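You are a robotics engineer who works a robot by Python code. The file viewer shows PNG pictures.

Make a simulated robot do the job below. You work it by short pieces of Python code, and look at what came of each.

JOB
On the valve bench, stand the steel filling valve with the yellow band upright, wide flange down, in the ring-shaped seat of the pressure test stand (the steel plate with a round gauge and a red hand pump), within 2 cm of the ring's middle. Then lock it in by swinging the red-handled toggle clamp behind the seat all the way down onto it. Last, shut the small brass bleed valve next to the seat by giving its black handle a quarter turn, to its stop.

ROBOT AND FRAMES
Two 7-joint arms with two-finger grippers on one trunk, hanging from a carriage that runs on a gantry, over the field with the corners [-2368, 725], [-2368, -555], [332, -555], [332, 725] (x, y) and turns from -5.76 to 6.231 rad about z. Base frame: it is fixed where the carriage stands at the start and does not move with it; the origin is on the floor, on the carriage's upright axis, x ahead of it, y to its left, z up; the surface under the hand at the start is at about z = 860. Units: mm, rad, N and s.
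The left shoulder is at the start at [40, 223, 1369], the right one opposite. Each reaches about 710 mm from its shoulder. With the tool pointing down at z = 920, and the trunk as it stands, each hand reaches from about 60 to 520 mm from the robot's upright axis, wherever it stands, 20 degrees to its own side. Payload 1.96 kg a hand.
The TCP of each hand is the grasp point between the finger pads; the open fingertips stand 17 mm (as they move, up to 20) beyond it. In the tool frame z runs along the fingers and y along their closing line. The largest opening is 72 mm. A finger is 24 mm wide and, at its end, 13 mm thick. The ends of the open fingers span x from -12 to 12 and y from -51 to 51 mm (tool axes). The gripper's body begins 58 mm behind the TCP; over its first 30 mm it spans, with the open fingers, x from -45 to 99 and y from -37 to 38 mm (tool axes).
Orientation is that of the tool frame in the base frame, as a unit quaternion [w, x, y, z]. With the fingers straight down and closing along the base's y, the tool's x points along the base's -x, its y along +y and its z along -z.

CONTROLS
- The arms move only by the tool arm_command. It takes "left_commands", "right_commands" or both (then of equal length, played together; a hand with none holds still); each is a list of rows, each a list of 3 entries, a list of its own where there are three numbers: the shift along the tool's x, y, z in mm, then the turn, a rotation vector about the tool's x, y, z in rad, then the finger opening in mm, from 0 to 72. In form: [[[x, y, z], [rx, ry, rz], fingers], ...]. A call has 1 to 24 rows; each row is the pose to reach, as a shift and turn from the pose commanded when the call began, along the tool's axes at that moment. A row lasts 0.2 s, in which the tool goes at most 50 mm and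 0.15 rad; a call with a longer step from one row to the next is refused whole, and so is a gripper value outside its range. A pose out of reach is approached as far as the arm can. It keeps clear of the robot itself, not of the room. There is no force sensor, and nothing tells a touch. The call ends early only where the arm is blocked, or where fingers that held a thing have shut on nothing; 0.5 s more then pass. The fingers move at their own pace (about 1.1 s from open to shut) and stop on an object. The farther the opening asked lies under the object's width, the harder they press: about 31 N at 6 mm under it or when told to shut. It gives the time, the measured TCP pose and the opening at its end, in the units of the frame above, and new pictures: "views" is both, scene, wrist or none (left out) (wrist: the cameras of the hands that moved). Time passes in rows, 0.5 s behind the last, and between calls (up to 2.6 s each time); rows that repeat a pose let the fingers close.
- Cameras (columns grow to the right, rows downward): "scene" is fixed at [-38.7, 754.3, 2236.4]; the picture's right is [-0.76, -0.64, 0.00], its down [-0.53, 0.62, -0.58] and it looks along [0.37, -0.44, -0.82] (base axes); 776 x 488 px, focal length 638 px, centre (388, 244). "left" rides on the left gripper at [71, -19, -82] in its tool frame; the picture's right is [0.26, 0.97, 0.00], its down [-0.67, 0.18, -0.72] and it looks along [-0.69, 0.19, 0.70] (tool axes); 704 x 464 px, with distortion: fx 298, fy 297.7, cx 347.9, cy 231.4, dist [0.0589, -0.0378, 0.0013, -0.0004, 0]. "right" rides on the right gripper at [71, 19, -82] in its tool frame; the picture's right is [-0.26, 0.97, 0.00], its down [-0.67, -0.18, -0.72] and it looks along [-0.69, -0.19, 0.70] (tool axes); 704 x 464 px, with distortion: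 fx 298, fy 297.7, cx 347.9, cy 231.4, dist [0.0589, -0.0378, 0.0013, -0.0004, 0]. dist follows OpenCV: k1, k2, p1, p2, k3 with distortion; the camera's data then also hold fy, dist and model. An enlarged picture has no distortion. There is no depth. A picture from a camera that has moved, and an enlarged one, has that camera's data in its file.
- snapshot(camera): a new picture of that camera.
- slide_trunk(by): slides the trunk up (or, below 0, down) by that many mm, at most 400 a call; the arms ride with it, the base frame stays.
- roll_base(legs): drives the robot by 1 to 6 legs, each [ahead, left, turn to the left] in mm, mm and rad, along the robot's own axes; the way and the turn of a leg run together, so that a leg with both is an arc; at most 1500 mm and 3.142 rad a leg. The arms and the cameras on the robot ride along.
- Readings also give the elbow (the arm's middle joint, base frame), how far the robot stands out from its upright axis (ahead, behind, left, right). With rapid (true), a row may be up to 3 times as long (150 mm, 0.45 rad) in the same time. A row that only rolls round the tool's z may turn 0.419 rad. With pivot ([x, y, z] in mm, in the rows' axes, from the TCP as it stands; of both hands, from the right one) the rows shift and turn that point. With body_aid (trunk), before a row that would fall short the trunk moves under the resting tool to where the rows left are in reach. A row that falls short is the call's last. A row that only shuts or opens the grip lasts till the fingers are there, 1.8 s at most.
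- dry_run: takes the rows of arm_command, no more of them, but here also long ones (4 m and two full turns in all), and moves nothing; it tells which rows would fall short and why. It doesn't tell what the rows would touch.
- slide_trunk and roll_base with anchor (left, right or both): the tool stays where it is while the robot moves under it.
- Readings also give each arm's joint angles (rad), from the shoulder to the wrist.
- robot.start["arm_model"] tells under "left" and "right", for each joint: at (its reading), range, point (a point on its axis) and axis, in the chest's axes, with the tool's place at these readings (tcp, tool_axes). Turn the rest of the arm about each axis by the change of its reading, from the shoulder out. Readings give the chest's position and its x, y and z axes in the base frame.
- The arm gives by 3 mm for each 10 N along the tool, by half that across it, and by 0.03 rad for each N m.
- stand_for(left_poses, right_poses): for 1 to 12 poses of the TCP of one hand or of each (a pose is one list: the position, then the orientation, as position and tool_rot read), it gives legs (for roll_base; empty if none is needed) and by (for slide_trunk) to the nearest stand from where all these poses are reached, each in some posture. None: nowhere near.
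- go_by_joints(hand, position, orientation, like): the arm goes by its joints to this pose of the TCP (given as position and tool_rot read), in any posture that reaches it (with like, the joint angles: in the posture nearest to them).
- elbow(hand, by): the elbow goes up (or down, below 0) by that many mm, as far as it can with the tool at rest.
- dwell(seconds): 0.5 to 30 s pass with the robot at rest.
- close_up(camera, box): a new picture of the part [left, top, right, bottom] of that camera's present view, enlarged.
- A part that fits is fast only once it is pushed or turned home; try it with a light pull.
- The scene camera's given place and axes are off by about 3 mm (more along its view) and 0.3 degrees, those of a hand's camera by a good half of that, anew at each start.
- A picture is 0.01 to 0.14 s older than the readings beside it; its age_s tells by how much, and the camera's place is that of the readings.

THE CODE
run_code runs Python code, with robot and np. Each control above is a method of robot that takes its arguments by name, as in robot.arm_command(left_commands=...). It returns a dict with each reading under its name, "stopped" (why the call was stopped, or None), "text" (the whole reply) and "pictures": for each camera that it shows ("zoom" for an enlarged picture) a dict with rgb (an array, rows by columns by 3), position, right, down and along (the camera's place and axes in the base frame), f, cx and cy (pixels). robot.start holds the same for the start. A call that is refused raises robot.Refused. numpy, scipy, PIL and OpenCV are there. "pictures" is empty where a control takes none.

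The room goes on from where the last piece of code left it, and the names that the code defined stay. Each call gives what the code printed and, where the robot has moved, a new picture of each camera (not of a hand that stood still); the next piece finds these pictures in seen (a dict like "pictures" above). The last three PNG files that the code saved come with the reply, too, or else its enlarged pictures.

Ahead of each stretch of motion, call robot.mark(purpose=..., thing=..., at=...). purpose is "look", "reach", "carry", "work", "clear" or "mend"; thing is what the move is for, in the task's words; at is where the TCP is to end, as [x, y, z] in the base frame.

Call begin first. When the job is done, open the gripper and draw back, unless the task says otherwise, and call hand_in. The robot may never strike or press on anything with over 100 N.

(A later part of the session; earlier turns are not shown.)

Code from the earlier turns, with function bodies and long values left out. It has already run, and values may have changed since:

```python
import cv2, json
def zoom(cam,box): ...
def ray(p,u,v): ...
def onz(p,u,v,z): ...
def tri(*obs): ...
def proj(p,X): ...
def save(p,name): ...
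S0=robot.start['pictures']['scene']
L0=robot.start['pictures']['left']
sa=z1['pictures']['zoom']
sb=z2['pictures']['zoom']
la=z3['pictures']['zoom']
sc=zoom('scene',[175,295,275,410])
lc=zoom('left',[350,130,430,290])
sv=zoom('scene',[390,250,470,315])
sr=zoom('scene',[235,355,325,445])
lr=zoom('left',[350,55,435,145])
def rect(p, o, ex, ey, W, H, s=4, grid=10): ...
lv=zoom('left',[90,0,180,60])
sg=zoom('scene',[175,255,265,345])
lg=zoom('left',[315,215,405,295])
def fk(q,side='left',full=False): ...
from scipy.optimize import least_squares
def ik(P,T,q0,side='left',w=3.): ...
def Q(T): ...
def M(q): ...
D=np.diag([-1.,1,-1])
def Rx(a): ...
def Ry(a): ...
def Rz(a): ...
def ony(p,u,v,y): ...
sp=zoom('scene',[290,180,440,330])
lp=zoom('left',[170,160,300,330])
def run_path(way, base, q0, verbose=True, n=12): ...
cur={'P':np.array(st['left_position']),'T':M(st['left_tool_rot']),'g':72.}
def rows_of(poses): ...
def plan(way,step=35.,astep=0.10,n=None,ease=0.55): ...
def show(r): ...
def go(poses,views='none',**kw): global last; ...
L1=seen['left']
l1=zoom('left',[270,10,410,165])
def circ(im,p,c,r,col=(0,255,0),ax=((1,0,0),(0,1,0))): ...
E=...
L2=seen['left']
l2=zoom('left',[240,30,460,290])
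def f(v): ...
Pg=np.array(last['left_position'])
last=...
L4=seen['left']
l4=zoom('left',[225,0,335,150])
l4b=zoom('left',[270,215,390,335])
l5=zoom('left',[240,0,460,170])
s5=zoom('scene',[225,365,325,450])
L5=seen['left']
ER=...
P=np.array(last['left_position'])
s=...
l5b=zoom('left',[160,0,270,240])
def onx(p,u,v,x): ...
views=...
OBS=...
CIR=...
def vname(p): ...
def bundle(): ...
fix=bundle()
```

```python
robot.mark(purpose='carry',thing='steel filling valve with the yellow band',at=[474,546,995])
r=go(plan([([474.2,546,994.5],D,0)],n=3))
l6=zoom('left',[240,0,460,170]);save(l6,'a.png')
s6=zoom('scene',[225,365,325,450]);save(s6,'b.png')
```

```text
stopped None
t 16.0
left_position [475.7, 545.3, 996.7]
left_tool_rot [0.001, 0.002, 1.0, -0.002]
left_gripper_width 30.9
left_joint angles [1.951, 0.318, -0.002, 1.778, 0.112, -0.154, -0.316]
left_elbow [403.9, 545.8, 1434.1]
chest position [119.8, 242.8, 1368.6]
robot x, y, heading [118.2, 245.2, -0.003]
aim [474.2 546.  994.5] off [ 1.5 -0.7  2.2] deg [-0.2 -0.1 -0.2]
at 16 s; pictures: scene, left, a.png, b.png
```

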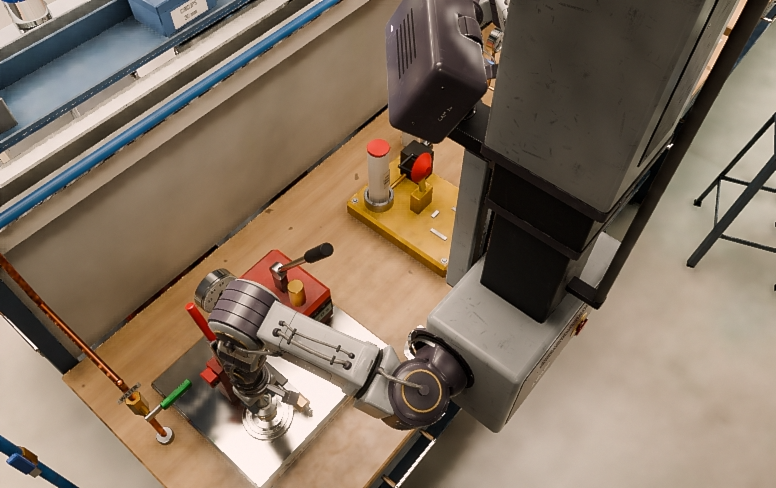

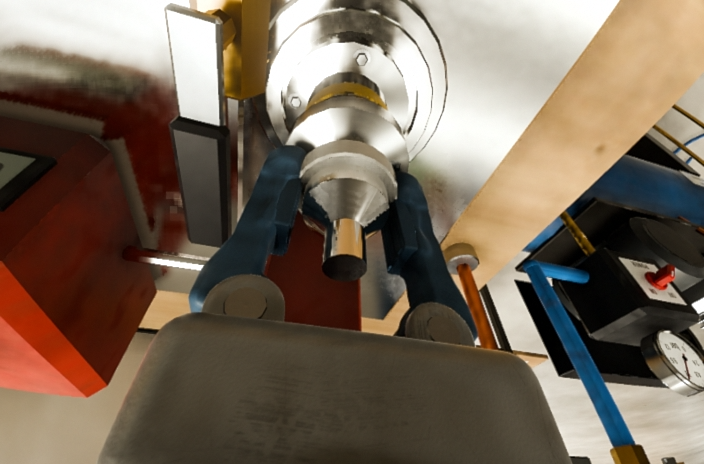

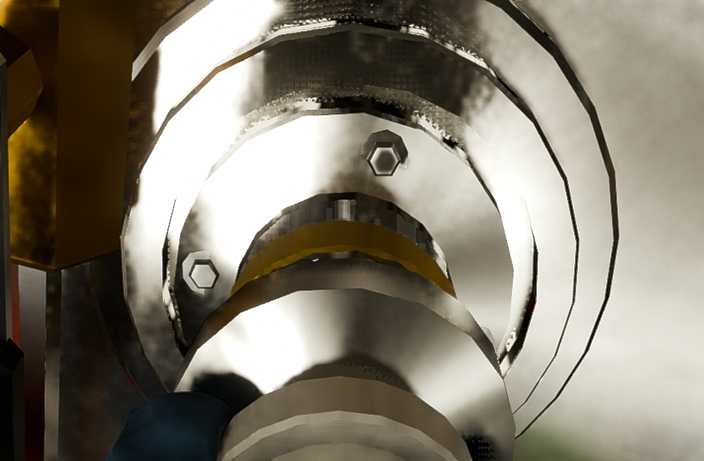

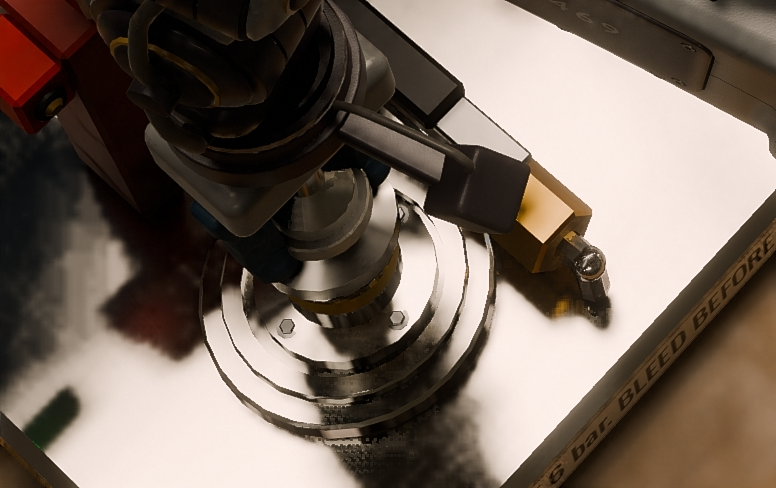

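```python
L6=seen['left']
print('gauge rim',onx(fix(lg),451,272,601),onx(fix(lg),150,240,601),onx(fix(lg),290,125,600),'handle sides',tri((fix(sg),200,287),(fix(lg),537,372))[0])
print('gauge back',[ony(fix(sg),250,215,y) for y in (520,524)])
PIV=np.array([566.,1036.]);TIP=np.array([609.,1224.8]);HD=np.array([np.sin(np.radians(22.5)),np.cos(np.radians(22.5))])
def r2(a):a=np.radians(a);return np.array([[np.cos(a),-np.sin(a)],[np.sin(a),np.cos(a)]])
def push_pose(phi,s=22.):
    R=r2(phi);h=R@HD;n=np.array([h[1],-h[0]]);c=PIV+R@(TIP-PIV)-s*h+9.5*n
    corner=c+6*n   # centre of the fingertip's front corner
    return corner+np.array([6.,13.])
for phi in (22,30,45,60,75,85,94.5,97): print(phi,push_pose(phi))
hook=[638,547,1227]
up=[([474.2,546,1050],D,52),([490,546,1170],D,25),([550,547,1260],D,0),([620,547,1266],D,0),(hook,D,0)]
sw=[([600,547,1229],D,0)]+[([push_pose(p)[0],544,push_pose(p)[1]],D,0) for p in (22,35,50,65,80,97)]
print(robot.dry_run(left_commands=rows_of(up+sw))['text'])
```

```text
gauge rim [ 601.   526.4 1199.6] [ 601.   440.  1206.6] [ 600.   479.1 1155.3] handle sides [ 610.1  551.9 1224.2]
gauge back [array([ 626.2,  520. , 1215.5]), array([ 614.8,  524. , 1233. ])]
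22 [ 556.5 1218. ]
30 [ 533.1 1214.2]
45 [ 491.6 1198.5]
60 [ 455.7 1172.6]
75 [ 427.7 1138.3]
85 [ 414.3 1111.9]
94.5 [ 406.1 1085. ]
97 [ 404.7 1077.7]
every row is in reach
at 16 s; pictures: scene
```

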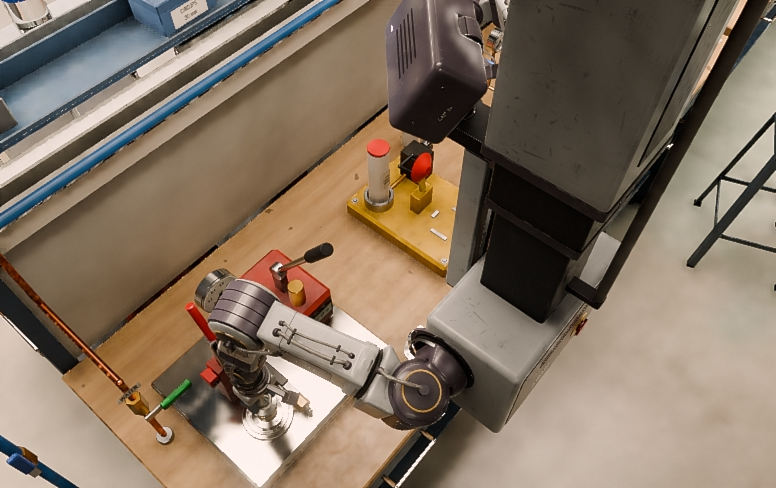

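```python
robot.mark(purpose='clear',thing='steel filling valve with the yellow band',at=[474,546,1060])
P0=cur['P'].copy()
r=go([(P0,D,52),(P0+[0,0,15],D,52),(P0+[0,0,40],D,52),(P0+[0,0,66],D,52)])
if not r['stopped']:
    robot.mark(purpose='reach',thing='red-handled toggle clamp',at=hook)
    r=go(plan([([488,546,1170],D,25),([548,547,1260],D,0),([618,547,1267],D,0),([637,547,1250],D,0),(hook,D,0)],step=27))
```

```text
stopped None
t 17.8
left_position [474.1, 545.8, 1062.5]
left_tool_rot [0.001, 0.002, 1.0, -0.002]
left_gripper_width 51.8
left_joint angles [2.203, 0.312, -0.047, 1.93, 0.143, -0.241, -0.319]
left_elbow [377.1, 545.5, 1491.6]
chest position [120.8, 242.5, 1369.3]
robot x, y, heading [118.2, 245.2, -0.003]
aim [ 474.2  546.  1060.5] off [-0.1 -0.2  2. ] deg [-0.2 -0.1 -0.2]
stopped None
t 20.9
left_position [637.4, 545.8, 1228.0]
left_tool_rot [0.001, 0.002, 1.0, -0.002]
left_gripper_width 0.0
left_joint angles [2.21, 0.161, -0.016, 1.094, 0.175, -1.098, -0.295]
left_elbow [385.6, 506.3, 1498.9]
chest position [120.8, 242.5, 1369.3]
robot x, y, heading [118.2, 245.2, -0.003]
aim [ 638.  547. 1227.] off [-0.6 -1.2  1. ] deg [-0.2 -0.1 -0.2]
at 21 s; pictures: scene, left
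```

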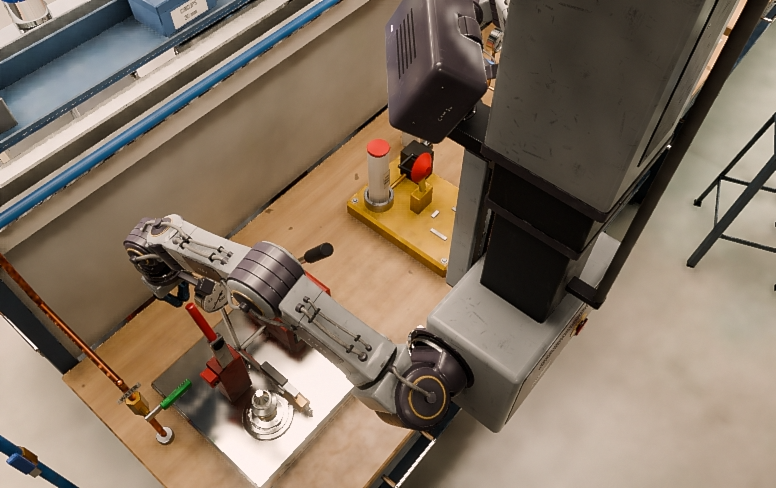

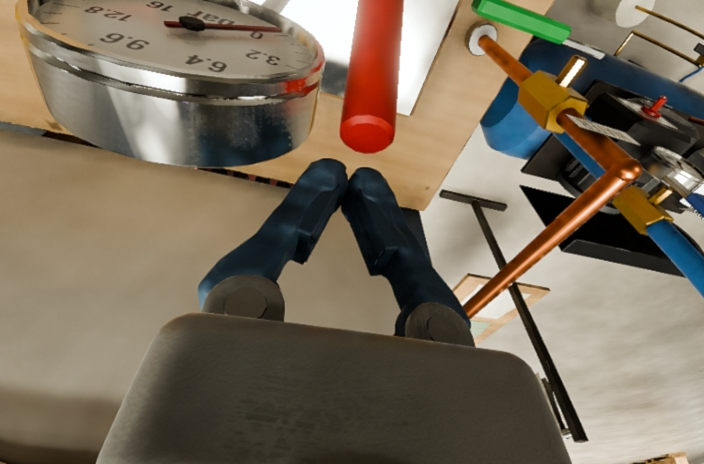

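```python
L7=seen['left'];S7=seen['scene']
l7=zoom('left',[270,90,440,290]);save(l7,'a.png')
print(proj(L7,[[609,543.2,1224.8],[600.9,483.2,1198.5]]))
print(tri((sg,223,276),(lg,504,372),(L7,366.5,137)),tri((sg,392,210),(lg,304,243),(L7,188,22)))
s7=zoom('scene',[150,265,240,345]);save(s7,'b.png')
s7b=zoom('scene',[225,365,325,450]);save(s7b,'c.png')
```

```text
[[368.2 132.7]
 [188.8  19.6]]
(array([ 612.9,  544.3, 1219.9]), [1.3, 1.1, 0.2]) (array([ 602.5,  483.3, 1195.9]), [1.7, 0.5, 1.3])
at 21 s; pictures: a.png, b.png, c.png
```

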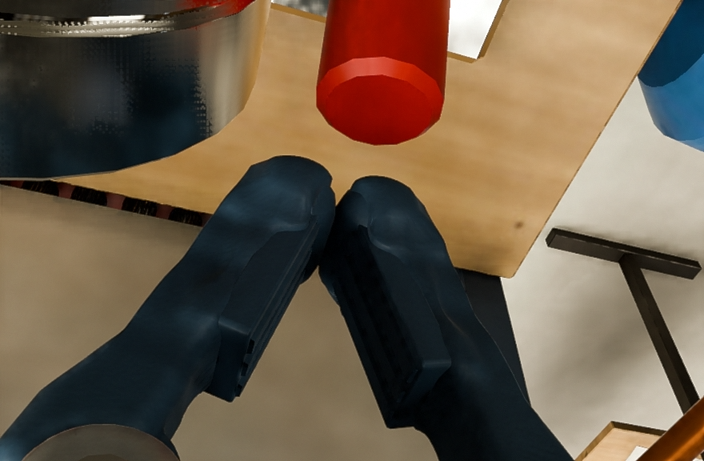

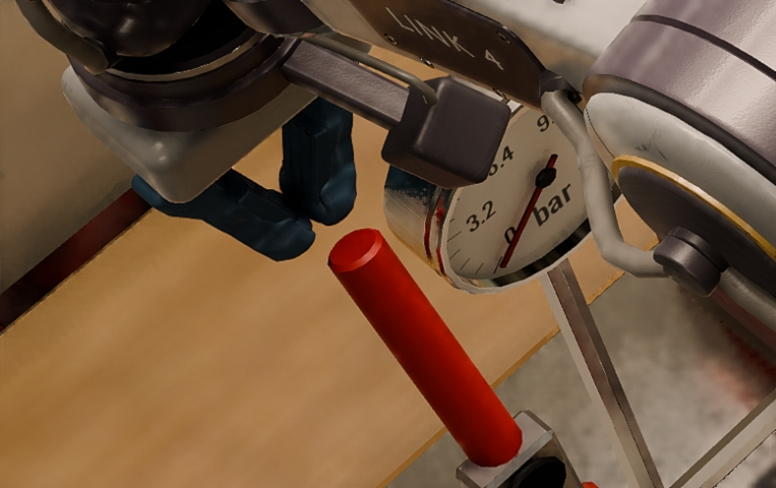

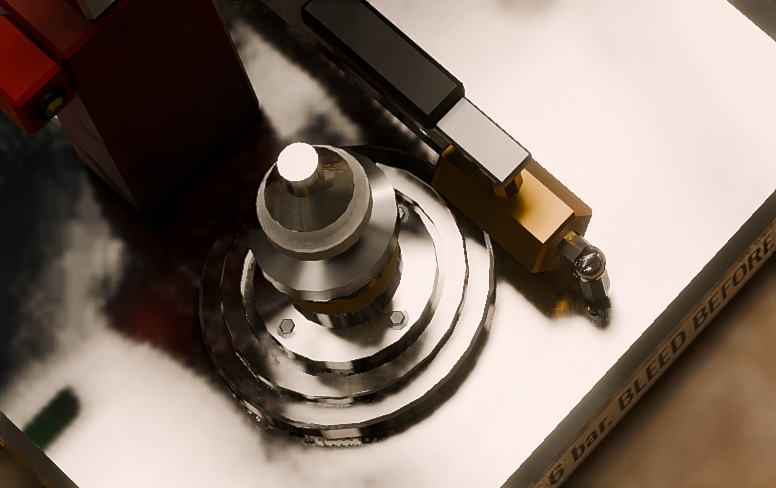

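```python
sw=[([620,547.5,1225],D,0),([590,547,1224],D,0)]+[([push_pose(p)[0],544.3,push_pose(p)[1]],D,0) for p in (22,33,44,55,66,77,88,96.5)]
robot.mark(purpose='work',thing='red-handled toggle clamp',at=[405,544,1079])
r=go(plan(sw,n=22))
L8=robot.snapshot(camera='left')['pictures']['left']
s8=zoom('scene',[185,345,315,450]);save(s8,'a.png')
```

```text
stopped None
t 25.7
left_position [408.1, 544.9, 1084.6]
left_tool_rot [0.004, 0.002, 1.0, 0.0]
left_gripper_width 0.0
left_joint angles [2.381, 0.363, -0.119, 2.25, 0.175, -0.073, -0.356]
left_elbow [347.8, 562.1, 1524.4]
chest position [121.6, 243.3, 1368.4]
robot x, y, heading [118.2, 245.2, -0.003]
aim [ 405.   544.3 1079.2] off [3.1 0.6 5.4] deg [ 0.  -0.5 -0.2]
at 26 s; pictures: scene, left, a.png
```

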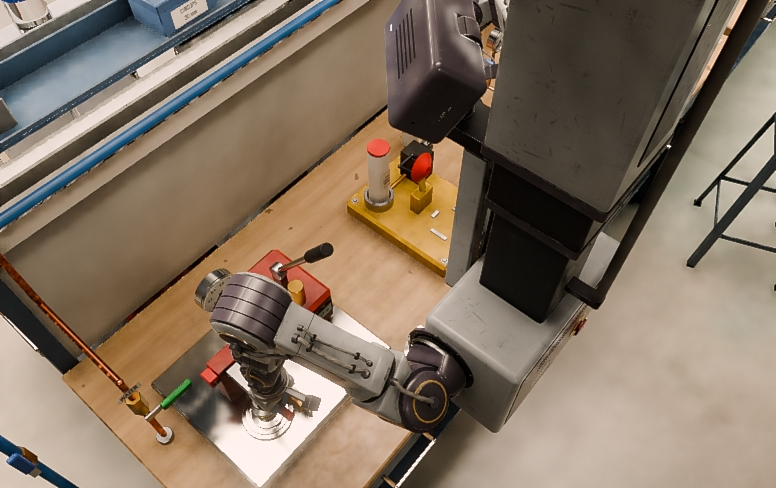

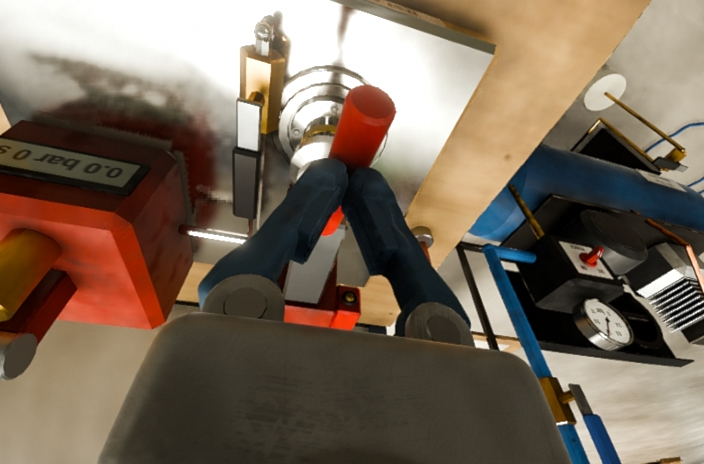

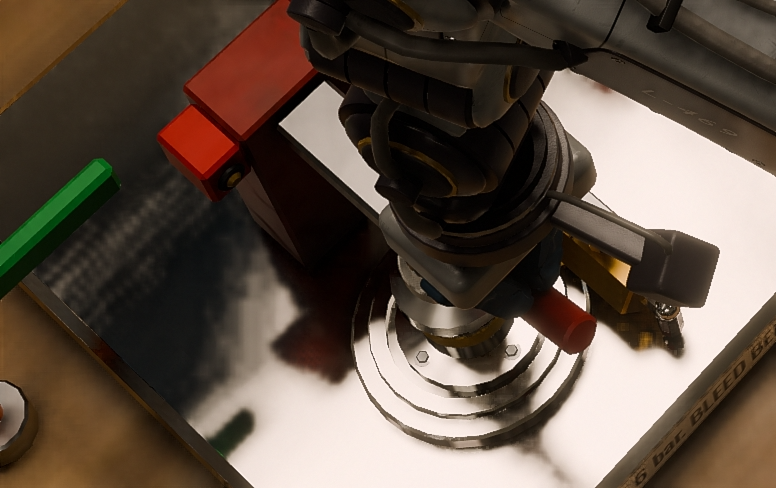

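```python
l8=zoom('left',[260,60,420,200]);save(l8,'a.png')
l8b=zoom('left',[260,200,400,335]);save(l8b,'b.png')
s8f=fix(s8,'S')
X,e=tri((s8f,580,335),(L8,372,102));print(X,e)
v=X[[0,2]]-PIV;v0=TIP-PIV;print(np.linalg.norm(v),np.linalg.norm(v0),np.degrees(np.arctan2(v[1],v[0])-np.arctan2(v0[1],v0[0])))
print(ony(s8f,279,123,556),ony(s8f,378,213,556),ony(s8f,326,82,531),ony(s8f,346,99,531))
s8b=zoom('scene',[200,345,270,400]);save(s8b,'c.png')
print('pin top',ony(fix(s7b,'S'),298,162,543.5),onx(fix(s7b,'S'),298,162,476))
```

```text
[ 377.   543.6 1065.9] [0.1, 0.1]
191.3901178412632 193.6348109199376 93.83055062452071
[ 551.1  556.  1042.6] [ 489.8  556.  1039. ] [ 547.3  531.  1047.8] [ 534.4  531.  1048.6]
pin top [ 472.2  543.5 1031. ] [ 476.   541.9 1022. ]
at 26 s; pictures: a.png, b.png, c.png
```

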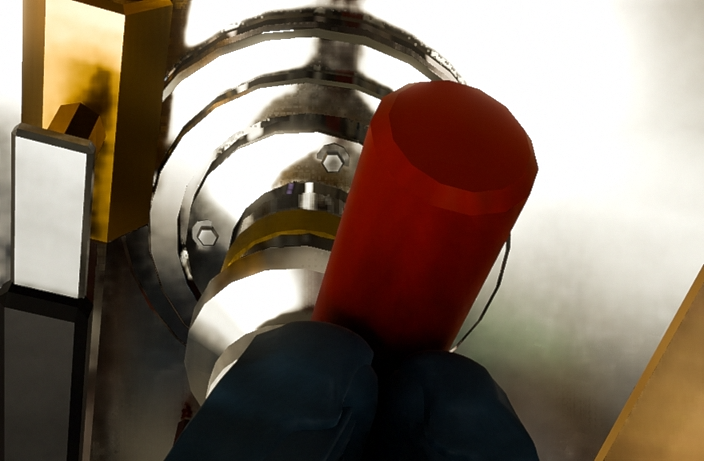

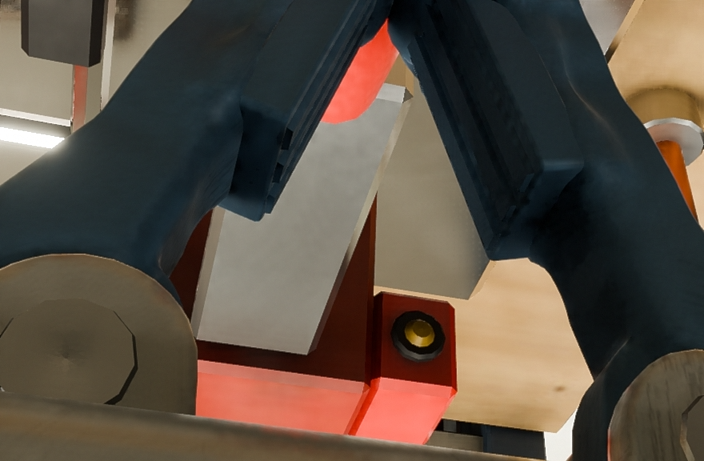

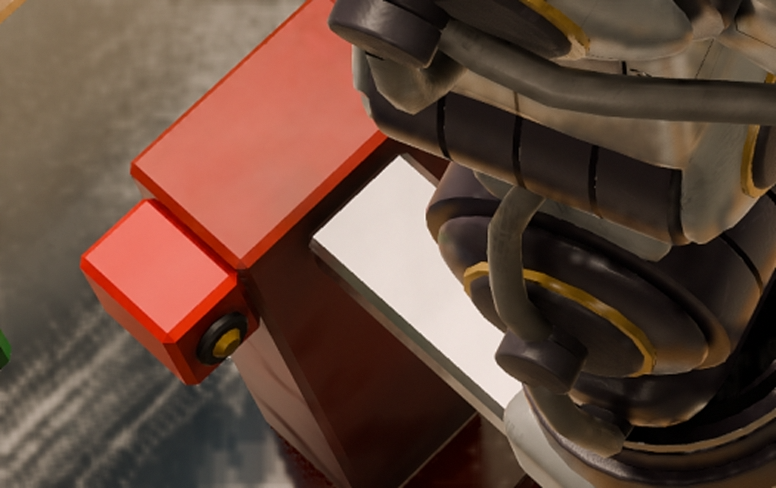

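```python
def edge(p,a,b,w=5,n=25):
    g=cv2.GaussianBlur(p['rgb'].astype(np.float32).mean(2),(0,0),0.8);a=np.array(a,float);b=np.array(b,float);t=(b-a)/np.linalg.norm(b-a);nn=np.array([-t[1],t[0]]);pts=[]
    from scipy.ndimage import map_coordinates
    o=np.arange(-w,w+.01,.25)
    for s in np.linspace(.08,.92,n):
        c=a+(b-a)*s;xy=c+o[:,None]*nn;v=np.abs(np.gradient(map_coordinates(g,[xy[:,1],xy[:,0]],order=3)));pts.append(xy[v.argmax()])
    d=np.array([ray(p,*uv)[1] for uv in pts]);return np.linalg.svd(d)[2][-1]
s8bf=fix(s8b,'S')
n1=edge(l8b,(403,101),(307,352),3);n2=edge(l8b,(224,210),(197,339),3);n3=edge(s8bf,(313,238),(505,405),3);n4=edge(l8b,(213,212),(193,315),3)
for ns in ((n1,n2),(n1,n4),(n1,n3),(n1,n2,n3)):
    d=np.linalg.svd(np.array(ns))[2][-1];d*=-np.sign(d[0]);print('rise toward handle deg',np.degrees(np.arcsin(d[2])).round(2),'yaw',np.degrees(np.arcsin(d[1])).round(2))
print(tri((s8bf,313,238),(l8b,307,353)),tri((s8bf,401,155),(l8b,197,339)),ony(l8b,404,100,555.5))
```

```text
rise toward handle deg 0.68 yaw 0.18
rise toward handle deg 1.24 yaw 0.04
rise toward handle deg 0.47 yaw 0.24
rise toward handle deg 0.47 yaw 0.22
(array([ 551.5,  556.1, 1040.6]), [0.0, 0.0]) (array([ 551. ,  530. , 1041.3]), [0.3, 0.3]) [ 458.5  555.5 1045.2]
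at 26 s; pictures: none, as the robot has not moved
```

```python
robot.mark(purpose='work',thing='red-handled toggle clamp',at=[405,544,1075])
r=go([([404.5,544.3,1075],D,0)])
s9=zoom('scene',[185,345,315,450]);save(np.hstack([cv2.resize(p['rgb'][260:400,480:640],None,fx=3,fy=3,interpolation=cv2.INTER_CUBIC) for p in (s8,s9)]),'a.png')
def redend(p):
    a=p['rgb'].astype(int);m=(a[...,0]>60)&(a[...,0]>2.8*a[...,1]);m[:285]=0;m[:,:520]=0;m[380:]=0;m[:,612:]=0
    v,u=np.nonzero(m);return np.percentile(u,99.5),np.percentile(v,99.5)
print(redend(s8),redend(s9),proj(s8f,[[377,543.6,1066],[376.3,543.6,1062]]))
```

```text
stopped None
t 26.2
left_position [408.1, 544.9, 1084.4]
left_tool_rot [0.004, 0.002, 1.0, 0.001]
left_gripper_width 0.0
left_joint angles [2.379, 0.363, -0.119, 2.251, 0.173, -0.072, -0.356]
left_elbow [349.9, 560.4, 1526.4]
chest position [121.9, 243.5, 1368.4]
robot x, y, heading [118.2, 245.2, -0.003]
aim [ 404.5  544.3 1075. ] off [3.6 0.6 9.4] deg [ 0.1 -0.5 -0.2]
(np.float64(593.0), np.float64(336.0)) (np.float64(593.0), np.float64(335.43999999999994)) [[579.9 334.9]
 [582.4 339.5]]
at 26 s; pictures: scene, a.png
```

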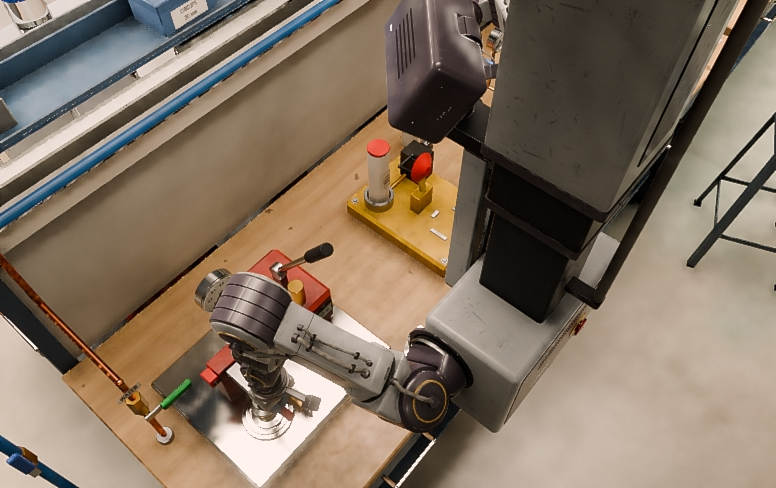

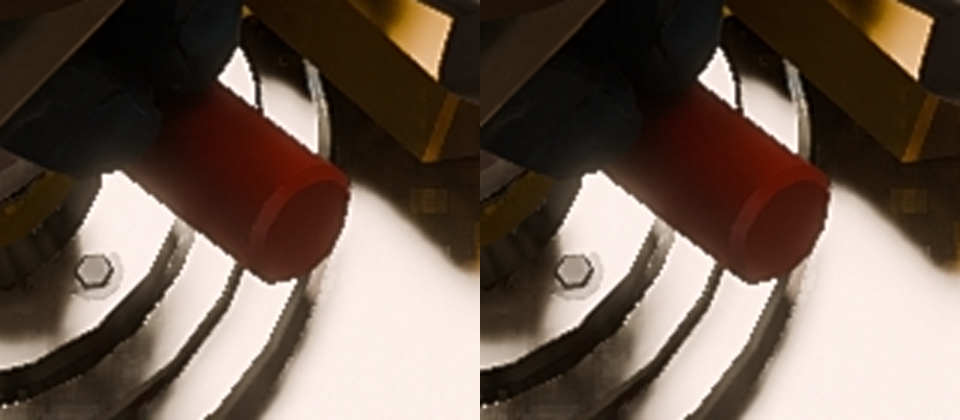

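```python
l8f=fix(l8,'L4');srf=fix(sr);lrf=fix(lr);l4f=fix(l4)
print('body ends',onz(lrf,235,103,930),onz(lrf,191,252,930),onz(l8f,171,6,930),onz(l8f,148,228,930),onz(srf,503,311,918),onz(srf,402,228,918))
print('stem',onz(l8f,63,105,943),onz(l8f,82,103,943),onz(l8f,99,114,943),onz(l8f,103,131,943),onz(l4f,323,231,943),onz(l4f,340,229,943),onz(l4f,356,240,943),onz(srf,474,241,943),onz(srf,487,232,943))
print('handle',[onz(l8f,*uv,970.5) for uv in [(15,137),(87,149),(14,285),(78,296)]],[onz(L8,*uv,975.5) for uv in [(234,153),(255,156),(233,215),(250,217)]])
AX=np.array([442.,483.6]);RG=72.
def bleed(th,tilt=15,z=974.,r=RG):
    a=np.radians(th);return np.array([AX[0]+r*np.cos(a),AX[1]-r*np.sin(a),z]),Rz(-th)@Rx(tilt)@D
def boxpts(lo,hi,n=7):
    return np.stack(np.meshgrid(*[np.linspace(a,b,n) for a,b in zip(lo,hi)]),-1).reshape(-1,3)
def hand(g):
    w=g/2+17
    return {'fing':boxpts([-12,-w,-35],[12,w,19]),'hub':boxpts([-14,-38,-58],[14,38,-35]),'body':boxpts([-45,-38,-180],[35,38,-58],12),'cam':boxpts([35,-44,-112],[103,2,-68])}
def dbox(X,lo,hi): return np.linalg.norm(np.maximum(np.maximum(np.array(lo)-X,X-np.array(hi)),0),axis=1).min()
def dcap(X,a,b,r):
    a=np.array(a,float);b=np.array(b,float);t=np.clip((X-a)@(b-a)/((b-a)@(b-a)),0,1);return (np.linalg.norm(X-a-t[:,None]*(b-a),axis=1)-r).min()
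def clear(P,T,g):
    out=[]
    for k,x in hand(g).items():
        X=P+x@T.T
        out+=[(dbox(X,[456,528,1020],[560,559,1044]),k,'bar'),(dbox(X,[551,513,900],[594,575,1049]),k,'post'),(dcap(X,[460,543.5,1036],[377,543.5,1066],10),k,'red'),(dcap(X,[476,544,910],[476,544,985],27),k,'valve'),(dcap(X,[618,333,1085],[452,335,1320],17),k,'plever'),(dbox(X,[598,438,1153],[632,528,1243]),k,'gauge'),(dbox(X,[535,255,900],[720,410,1010]),k,'pump')]
    return [(round(float(a)),b,c) for a,b,c in sorted(out)[:3]]
for th in (0,10,30,50,70,90,95): print(th,clear(*bleed(th),36 if th in(0,95) else 16))
Pb,Tb=bleed(0);pre=Pb-Tb[:,2]*50
way=[([412,538,1108],D,0),([450,490,1105],Rx(6)@D,20),([500,466,1066],Rx(13)@D,34),(pre,Tb,34)]
pl=plan(way,step=22)
for p in pl: print(p[0],clear(*p))
q=np.array(last['left_joint angles'])
run_path([('pre',pre,Tb)]+[(str(t),*bleed(t)) for t in (0,30,60,92)],(120,243,0,1369),q)
print(robot.dry_run(left_commands=rows_of(way+[(*bleed(t),20) for t in (0,30,60,93)]))['text'])
```

```text
body ends [417.5 467.7 930. ] [470.6 468.2 930. ] [417.8 499.5 930. ] [471.  499.7 930. ] [420.3 496.2 918. ] [475.1 497.6 918. ]
stem [439.4 480.2 943. ] [437.9 484.2 943. ] [439.3 488.  943. ] [442.9 489.1 943. ] [439.5 479.9 943. ] [437.9 483.9 943. ] [439.5 488.  943. ] [440.1 488.2 943. ] [438.8 482.3 943. ]
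handle [array([435.6, 476.8, 970.5]), array([434.4, 490.6, 970.5]), array([469.3, 476.7, 970.5]), array([468.4, 490.5, 970.5])] [array([472.3, 475.8, 975.5]), array([470.8, 490.4, 975.5]), array([535.6, 474.5, 975.5]), array([534.3, 488.7, 975.5])]
0 [(7, 'fing', 'valve'), (8, 'body', 'post'), (17, 'hub', 'bar')]
10 [(10, 'body', 'pump'), (20, 'hub', 'pump'), (25, 'fing', 'valve')]
30 [(17, 'body', 'pump'), (32, 'hub', 'pump'), (33, 'fing', 'pump')]
50 [(29, 'body', 'pump'), (31, 'hub', 'pump'), (32, 'fing', 'pump')]
70 [(27, 'cam', 'red'), (37, 'fing', 'pump'), (38, 'hub', 'pump')]
90 [(19, 'cam', 'red'), (33, 'cam', 'bar'), (53, 'cam', 'valve')]
95 [(13, 'cam', 'red'), (30, 'cam', 'bar'), (51, 'cam', 'valve')]
[ 405.7  543.6 1087.8] [(-2, 'fing', 'red'), (46, 'fing', 'bar'), (49, 'hub', 'red')]
[ 409.7  540.1 1105.5] [(16, 'fing', 'red'), (55, 'fing', 'bar'), (67, 'hub', 'red')]
[ 423.1  523.1 1107.5] [(23, 'fing', 'red'), (49, 'fing', 'bar'), (74, 'hub', 'red')]
[ 438.   502.3 1106.3] [(32, 'fing', 'red'), (45, 'fing', 'bar'), (79, 'hub', 'red')]
[ 457.8  484.7 1102.8] [(42, 'fing', 'red'), (45, 'fing', 'bar'), (73, 'body', 'plever')]
[ 478.4  473.2 1089.9] [(38, 'fing', 'bar'), (44, 'fing', 'red'), (53, 'body', 'plever')]
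[ 495.7  466.6 1072.3] [(30, 'fing', 'bar'), (40, 'body', 'plever'), (43, 'fing', 'red')]
[ 506.5  466.3 1052.4] [(24, 'fing', 'bar'), (34, 'fing', 'post'), (35, 'body', 'plever')]
[ 511.9  468.1 1034.8] [(22, 'fing', 'bar'), (28, 'fing', 'post'), (31, 'fing', 'pump')]
[ 514.   470.7 1022.3] [(21, 'fing', 'bar'), (25, 'fing', 'valve'), (25, 'fing', 'post')]
pre       1.95 -0.07  0.17  1.66  0.41 -0.30  0.01 err 0.0 margin 0.33(j2) elbow [ 412.  443. 1439.] j5 [ 493.  409. 1253.]
0         1.78 -0.06  0.12  1.52  0.38 -0.26 -0.02 err 0.0 margin 0.35(j2) elbow [ 420.  448. 1395.] j5 [ 496.  421. 1206.]
30        1.82 -0.20  0.08  1.67  0.28 -0.06 -0.34 err 0.0 margin 0.20(j2) elbow [ 414.  412. 1405.] j5 [ 469.  394. 1208.]
60        1.86 -0.31  0.04  1.84  0.15  0.17 -0.72 err 0.0 margin 0.09(j2) elbow [ 406.  385. 1413.] j5 [ 435.  386. 1209.]
92        1.86 -0.37 -0.05  2.02 -0.07  0.42 -1.27 err 0.0 margin 0.03(j2) elbow [ 401.  373. 1413.] j5 [ 404.  404. 1209.]
every row is in reach
at 26 s; pictures: scene
```

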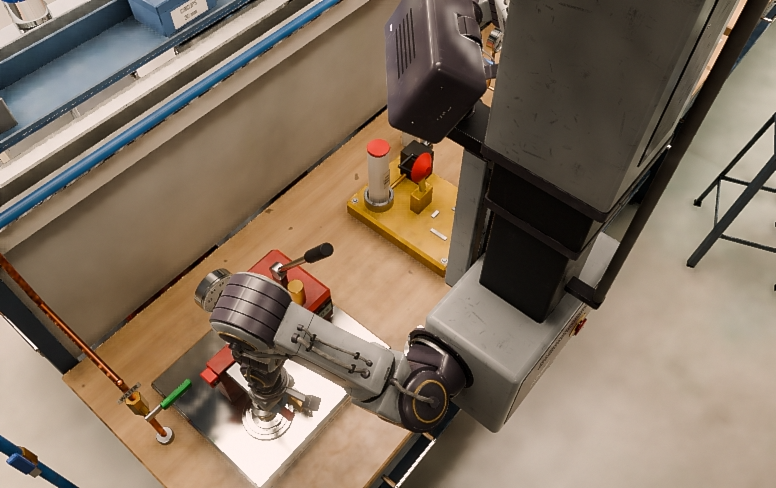

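```python
saf=fix(sa)
print('pump top front +y',tri((saf,484,187),(L8,113,213)),'top back +y',tri((saf,358,77),(L8,151,329)),'low front',tri((saf,492,247),(L8,182,152)), onz(saf,582,96,1020))
AX=np.array([444.,483.8])
def arm_clear(q,c=np.array([120.5,243,1369])):
    P,T,pts=fk(q,full=True);pts=[p+c for p in pts];out=[]
    for nm,a,b,r_ in (('upper',pts[2],pts[3],52),('fore',pts[3],pts[4],40),('wrist',pts[4],pts[5],48),('j7',pts[5],pts[6],42)):
        out.append((round(float(dcap(np.linspace(a,b,20),[618,333,1085],[450,335,1322],15)-r_)),nm))
    return min(out)
for tilt,rr in ((15,72),(8,66),(5,64),(0,62)):
    qq=q.copy();print(tilt,rr)
    P_,T_=bleed(0,tilt,r=rr,z=975)
    for th,(P,T) in [('pre2',(P_-90*T_[:,2],T_)),('pre',(P_-45*T_[:,2],T_))]+[(t,bleed(t,tilt,r=rr,z=975)) for t in (0,10,30,50,70,93)]:
        qq,e=ik(P-[120.5,243,1369],T,qq);print('  ',th,arm_clear(qq),clear(P,T,30 if th in('pre2','pre',0,93) else 16)[:2])
```

```text
pump top front +y (array([553.5, 384. , 981.7]), [2.4, 2.4]) top back +y (array([ 716.1,  388.7, 1003.9]), [2.4, 2.4]) low front (array([551.9, 397.5, 880.3]), [0.9, 0.9]) [ 534.5  274.2 1020. ]
15 72
   pre2 (4, 'wrist') [(26, 'body', 'plever'), (29, 'fing', 'post')]
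   pre (13, 'wrist') [(23, 'fing', 'bar'), (24, 'fing', 'post')]
   0 (29, 'wrist') [(8, 'body', 'post'), (10, 'fing', 'valve')]
   10 (21, 'wrist') [(11, 'body', 'pump'), (18, 'hub', 'pump')]
   30 (13, 'fore') [(17, 'body', 'pump'), (30, 'hub', 'pump')]
   50 (3, 'fore') [(29, 'body', 'pump'), (30, 'hub', 'pump')]
   70 (5, 'fore') [(27, 'cam', 'red'), (35, 'fing', 'pump')]
   93 (14, 'fore') [(15, 'cam', 'red'), (29, 'cam', 'bar')]
8 66
   pre2 (41, 'wrist') [(23, 'fing', 'bar'), (30, 'fing', 'post')]
   pre (46, 'wrist') [(17, 'fing', 'valve'), (18, 'fing', 'bar')]
   0 (55, 'wrist') [(0, 'body', 'post'), (7, 'fing', 'valve')]
   10 (46, 'wrist') [(18, 'body', 'post'), (20, 'body', 'pump')]
   30 (34, 'wrist') [(21, 'body', 'pump'), (34, 'body', 'bar')]
   50 (26, 'fore') [(27, 'body', 'pump'), (27, 'cam', 'red')]
   70 (19, 'fore') [(18, 'cam', 'red'), (34, 'cam', 'bar')]
   93 (21, 'fore') [(10, 'cam', 'red'), (19, 'cam', 'bar')]
5 64
   pre2 (57, 'wrist') [(19, 'fing', 'bar'), (31, 'fing', 'post')]
   pre (60, 'wrist') [(14, 'fing', 'valve'), (16, 'fing', 'bar')]
   0 (67, 'wrist') [(0, 'body', 'post'), (6, 'fing', 'valve')]
   10 (58, 'wrist') [(15, 'body', 'post'), (17, 'body', 'bar')]
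   30 (43, 'wrist') [(23, 'body', 'pump'), (30, 'body', 'bar')]
   50 (36, 'fore') [(23, 'cam', 'red'), (26, 'body', 'pump')]
   70 (26, 'fore') [(15, 'cam', 'red'), (30, 'cam', 'bar')]
   93 (23, 'fore') [(8, 'cam', 'red'), (15, 'cam', 'bar')]
0 62
   pre2 (84, 'wrist') [(12, 'fing', 'bar'), (33, 'fing', 'post')]
   pre (84, 'wrist') [(10, 'fing', 'valve'), (12, 'fing', 'bar')]
   0 (87, 'wrist') [(0, 'body', 'post'), (6, 'body', 'bar')]
   10 (77, 'wrist') [(9, 'body', 'post'), (11, 'body', 'bar')]
   30 (60, 'wrist') [(25, 'body', 'pump'), (25, 'body', 'bar')]
   50 (48, 'wrist') [(17, 'cam', 'red'), (24, 'body', 'pump')]
   70 (36, 'fore') [(11, 'cam', 'red'), (25, 'cam', 'bar')]
   93 (26, 'fore') [(6, 'cam', 'red'), (9, 'cam', 'bar')]
at 26 s; pictures: none, as the robot has not moved
```

```python
def bleed(th,tilt=7,r=67.):
    a=np.radians(th);T=Rz(-th)@Rx(tilt)@D
    return np.array([AX[0]+r*np.cos(a),AX[1]-r*np.sin(a),968.])-7*T[:,2],T
Pb,Tb=bleed(0)
way=[([408,542,1104],D,0),([450,498,1106],Rx(3)@D,18),([498,475,1070],Tb,32),(Pb-45*Tb[:,2],Tb,34),(Pb,Tb,34)]
pl=plan(way,step=17)
print([clear(*p)[0] for p in pl])
robot.mark(purpose='reach',thing='black handle of the brass bleed valve',at=Pb.round().tolist())
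r=go(pl+[(Pb,Tb,0)])
s10=zoom('scene',[185,345,315,450]);save(s10,'a.png');print(redend(s9),redend(s10))
```

```text
[(-6, 'fing', 'red'), (5, 'fing', 'red'), (16, 'fing', 'red'), (21, 'fing', 'red'), (26, 'fing', 'red'), (34, 'fing', 'red'), (40, 'fing', 'red'), (35, 'fing', 'bar'), (26, 'fing', 'bar'), (18, 'fing', 'bar'), (16, 'fing', 'bar'), (16, 'fing', 'bar'), (12, 'fing', 'valve'), (9, 'body', 'post'), (1, 'body', 'post'), (0, 'body', 'post')]
stopped None
t 30.7
left_position [511.7, 483.5, 976.4]
left_tool_rot [0.002, 0.002, 0.998, 0.061]
left_gripper_width 17.4
left_joint angles [1.819, 0.047, 0.108, 1.583, 0.244, -0.222, -0.075]
left_elbow [421.1, 472.5, 1403.5]
chest position [120.3, 243.4, 1368.2]
robot x, y, heading [118.2, 245.2, -0.003]
aim [511.  482.9 974.9] off [0.7 0.6 1.5] deg [-0.  -0.2 -0.2]
(np.float64(593.0), np.float64(335.43999999999994)) (np.float64(592.46), np.float64(345.0))
at 31 s; pictures: scene, left, a.png
```

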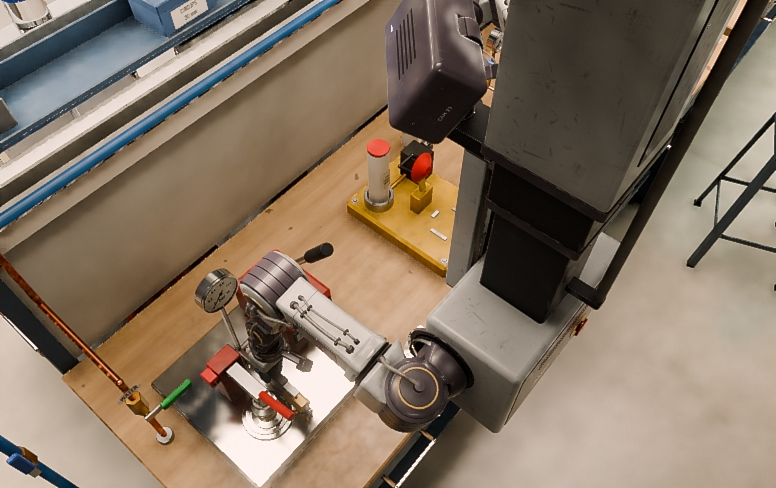

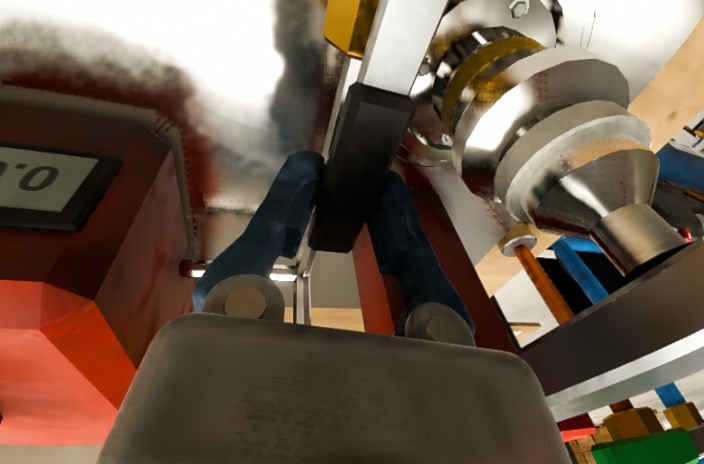

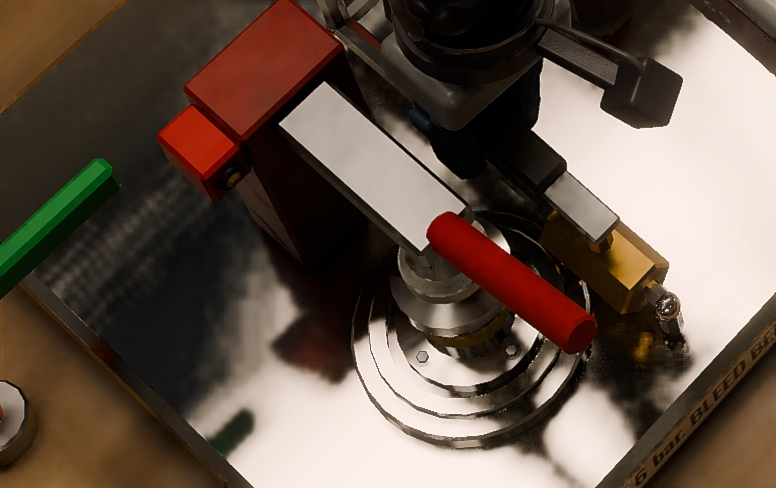

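```python
n=16;t=np.arange(1,n+1)/n;t=.45*t+.55*(3*t**2-2*t**3)
pl=[(*bleed(92.5*x),0) for x in t]
print(robot.dry_run(left_commands=rows_of(pl))['text'])
robot.mark(purpose='work',thing='black handle of the brass bleed valve',at=pl[-1][0].round().tolist())
r=go(pl)
print(arm_clear(np.array(r['left_joint angles'])))
s11=zoom('scene',[225,340,355,445]);save(s11,'a.png')
```

```text
every row is in reach
stopped None
t 34.4
left_position [441.0, 416.0, 974.8]
left_tool_rot [0.047, 0.716, 0.695, 0.043]
left_gripper_width 16.3
left_joint angles [1.881, -0.195, 0.045, 1.955, 0.002, 0.204, -1.398]
left_elbow [410.8, 413.2, 1421.6]
chest position [120.0, 242.7, 1368.8]
robot x, y, heading [118.2, 245.2, -0.003]
aim [440.2 416.9 974.9] off [ 0.8 -0.9 -0.1] deg [-0.2 -0.3  0.8]
(31, 'fore')
at 34 s; pictures: scene, left, a.png
```

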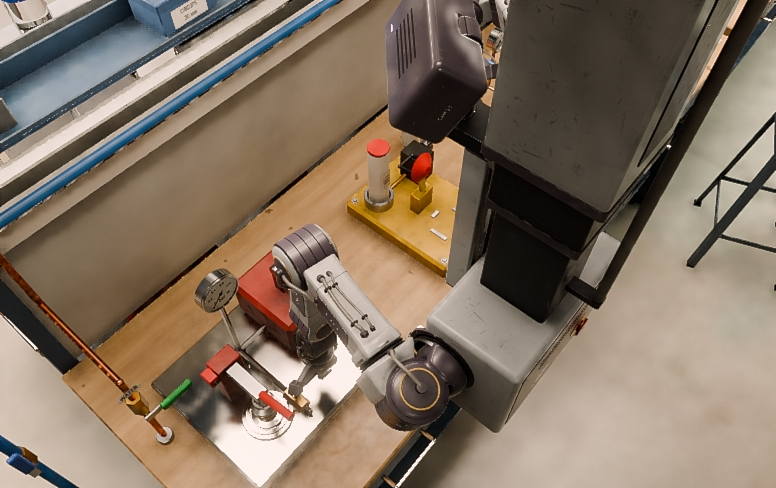

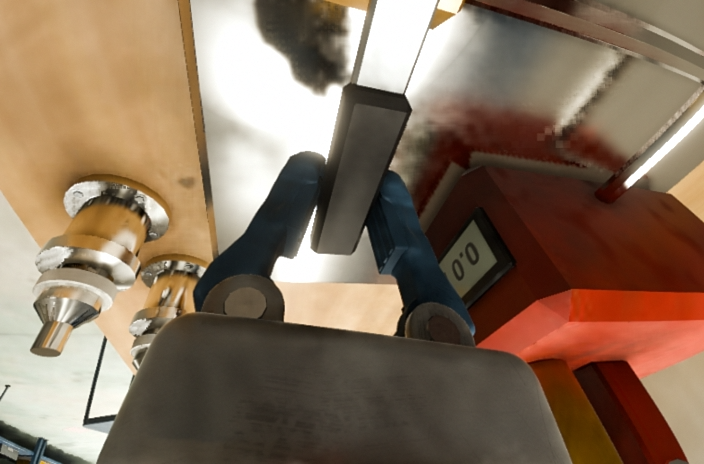

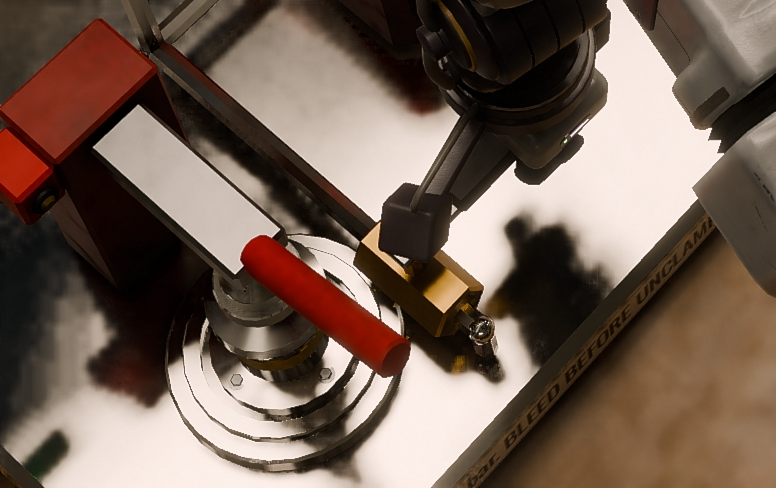

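```python
L11=seen['left']
l11=zoom('left',[290,0,470,270]);l11f=fix(l11,'L4')
save(rect(l11f,[444,430,974],[1,0,0],[0,1,0],80,110,7),'a.png');save(l11,'b.png')
print([onz(L11,*uv,970.5) for uv in [(376,2),(358,82),(437,2),(405,92)]],[onz(L11,*uv,975.5) for uv in [(356,103),(320,249),(407,112),(351,252)]])
for a,b,z in (((376,2),(358,82),970.5),((437,2),(405,92),970.5),((356,103),(320,249),975.5)):
    n_=edge(L11,a,b,3);d=np.cross(n_,[0,0,1]);d*=-np.sign(d[1]);print(np.degrees(np.arctan2(-d[1],d[0])).round(2))
n_=edge(L11,(190,5),(217,255),3);d=np.cross(n_,[0,0,1]);d*=-np.sign(d[1]);print('plate edge',np.degrees(np.arctan2(-d[1],d[0])).round(2))
```

```text
[array([435.4, 475.4, 970.5]), array([435.8, 458. , 970.5]), array([449.4, 478.4, 970.5]), array([449.6, 457.9, 970.5])] [array([435.4, 454.6, 975.5]), array([436. , 393.2, 975.5]), array([450.2, 454.7, 975.5]), array([449.5, 392.3, 975.5])]
89.95
88.32
90.36
plate edge 90.27
at 34 s; pictures: a.png, b.png
```

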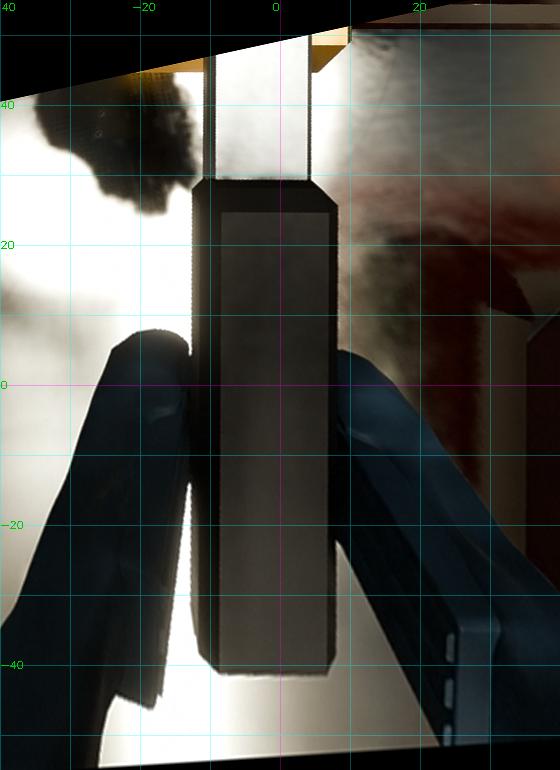

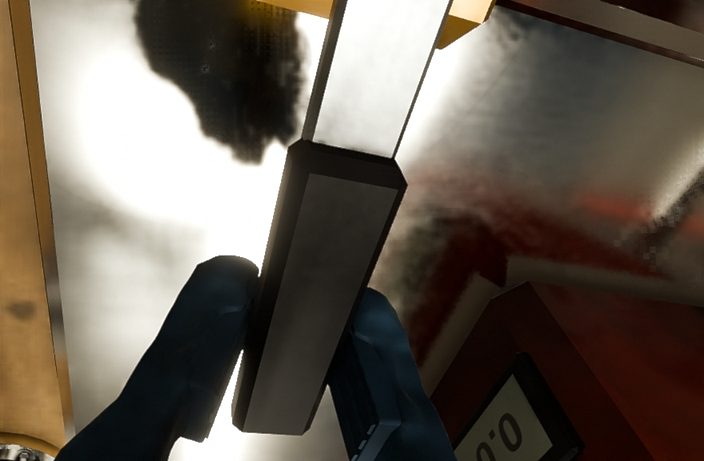

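```python
P0,T0=cur['P'].copy(),cur['T'].copy();cur['g']=44
pl=[(P0,T0,44)]+plan([(P0-45*T0[:,2],T0,46),([395,414,1110],T0,66),([340,420,1170],T0,72)],step=26)
qq=np.array(last['left_joint angles']);ok=True
for P,T,g in pl:
    qq,e=ik(P-[120.5,243,1369],T,qq);a,c=arm_clear(qq),clear(P,T,g)[0];print(P,round(e,1),a,c);ok&=a[0]>15 and c[0]>5
txt=robot.dry_run(left_commands=rows_of(pl))['text'];print(txt)
if ok and 'every row' in txt:
    robot.mark(purpose='clear',thing='black handle of the brass bleed valve',at=[340,420,1170])
    r=go(pl)
    s12=zoom('scene',[185,345,315,450]);save(s12,'a.png')
    s13=zoom('scene',[150,220,450,450]);save(s13,'b.png')
    save(rect(fix(s12,'S'),[444,440,974],[1,0,0],[0,1,0],90,130,5),'c.png')
```

```text
[440.2 416.9 974.9] 0.0 (31, 'fore') (11, 'cam', 'red')
[439.1 417.1 990.5] 0.0 (31, 'fore') (11, 'cam', 'red')
[ 435.9  417.1 1013. ] 0.0 (33, 'fore') (15, 'cam', 'red')
[ 429.5  416.8 1040.1] 0.0 (35, 'wrist') (33, 'cam', 'red')
[ 417.9  415.5 1068.8] 0.0 (33, 'wrist') (49, 'body', 'plever')
[ 402.9  414.2 1097. ] 0.0 (42, 'wrist') (45, 'body', 'plever')
[ 386.1  414.3 1123. ] 0.0 (54, 'wrist') (47, 'body', 'plever')
[ 368.   416.1 1144.2] 20.2 (49, 'wrist') (60, 'body', 'plever')
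[ 351.8  418.2 1159.9] 37.2 (44, 'wrist') (74, 'body', 'plever')
[ 340.  420. 1170.] 48.8 (43, 'wrist') (84, 'body', 'plever')
left hand would fall short: row 8, 9, 10 (row 8: joint 4 at its end (1 is at the shoulder); short by 25.0 mm and 0.0 rad; the last pose is in reach with the trunk moved by -200.0 mm; with body_aid the robot looks for a place from which the rows are in reach)
at 34 s; pictures: scene
```

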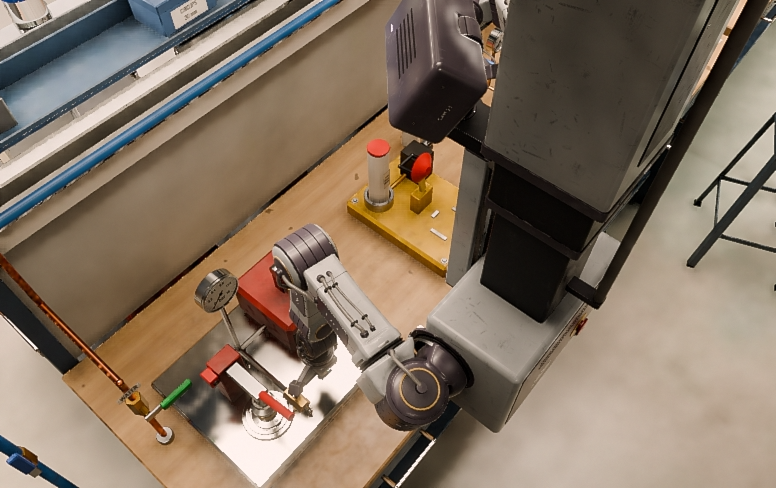

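```python
T1=Rz(-90)@D
pl=[(P0,T0,44)]+plan([(P0-45*T0[:,2],T0,46),([415,422,1100],Rz(-91)@Rx(3)@D,66),([405,436,1165],T1,72)],step=26)
qq=np.array(last['left_joint angles']);ok=True
for P,T,g in pl:
    qq,e=ik(P-[120.5,243,1369],T,qq);a,c=arm_clear(qq),clear(P,T,g)[0];print(P,round(e,1),a,c);ok&=a[0]>15 and c[0]>5
txt=robot.dry_run(left_commands=rows_of(pl))['text'];print(txt)
if ok and 'every row' in txt:
    robot.mark(purpose='clear',thing='black handle of the brass bleed valve',at=[405,436,1165])
    r=go(pl)
    s12=zoom('scene',[185,345,315,450]);save(s12,'a.png')
    s13=zoom('scene',[150,220,450,450]);save(s13,'b.png')
    save(rect(fix(s12,'S'),[444,440,974],[1,0,0],[0,1,0],90,130,5),'c.png')
```

```text
[440.2 416.9 974.9] 0.0 (31, 'fore') (11, 'cam', 'red')
[438.7 416.9 990.5] 0.0 (31, 'fore') (11, 'cam', 'red')
[ 435.7  417.1 1013.4] 0.0 (33, 'fore') (15, 'cam', 'red')
[ 430.2  417.7 1041.1] 0.0 (35, 'wrist') (33, 'cam', 'red')
[ 422.1  419.4 1070.6] 0.0 (32, 'wrist') (43, 'body', 'plever')
[ 414.9  422.  1100.4] 0.0 (37, 'wrist') (34, 'body', 'plever')
[ 410.1  426.4 1127.8] 0.0 (40, 'wrist') (31, 'body', 'plever')
[ 406.8  431.9 1150.1] 0.0 (44, 'wrist') (36, 'body', 'plever')
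[ 405.  436. 1165.] 0.0 (49, 'wrist') (40, 'body', 'plever')
every row is in reach
stopped None
t 37.4
left_position [405.5, 435.1, 1165.7]
left_tool_rot [0.004, 0.707, 0.707, 0.0]
left_gripper_width 70.8
left_joint angles [2.695, -0.026, 0.126, 2.396, 0.028, -0.293, -1.452]
left_elbow [298.9, 455.9, 1595.2]
chest position [120.0, 242.6, 1369.0]
robot x, y, heading [118.2, 245.2, -0.003]
aim [ 405.  436. 1165.] off [ 0.5 -0.9  0.7] deg [-0.3 -0.3 -0. ]
at 37 s; pictures: scene, left, a.png, b.png, c.png
```

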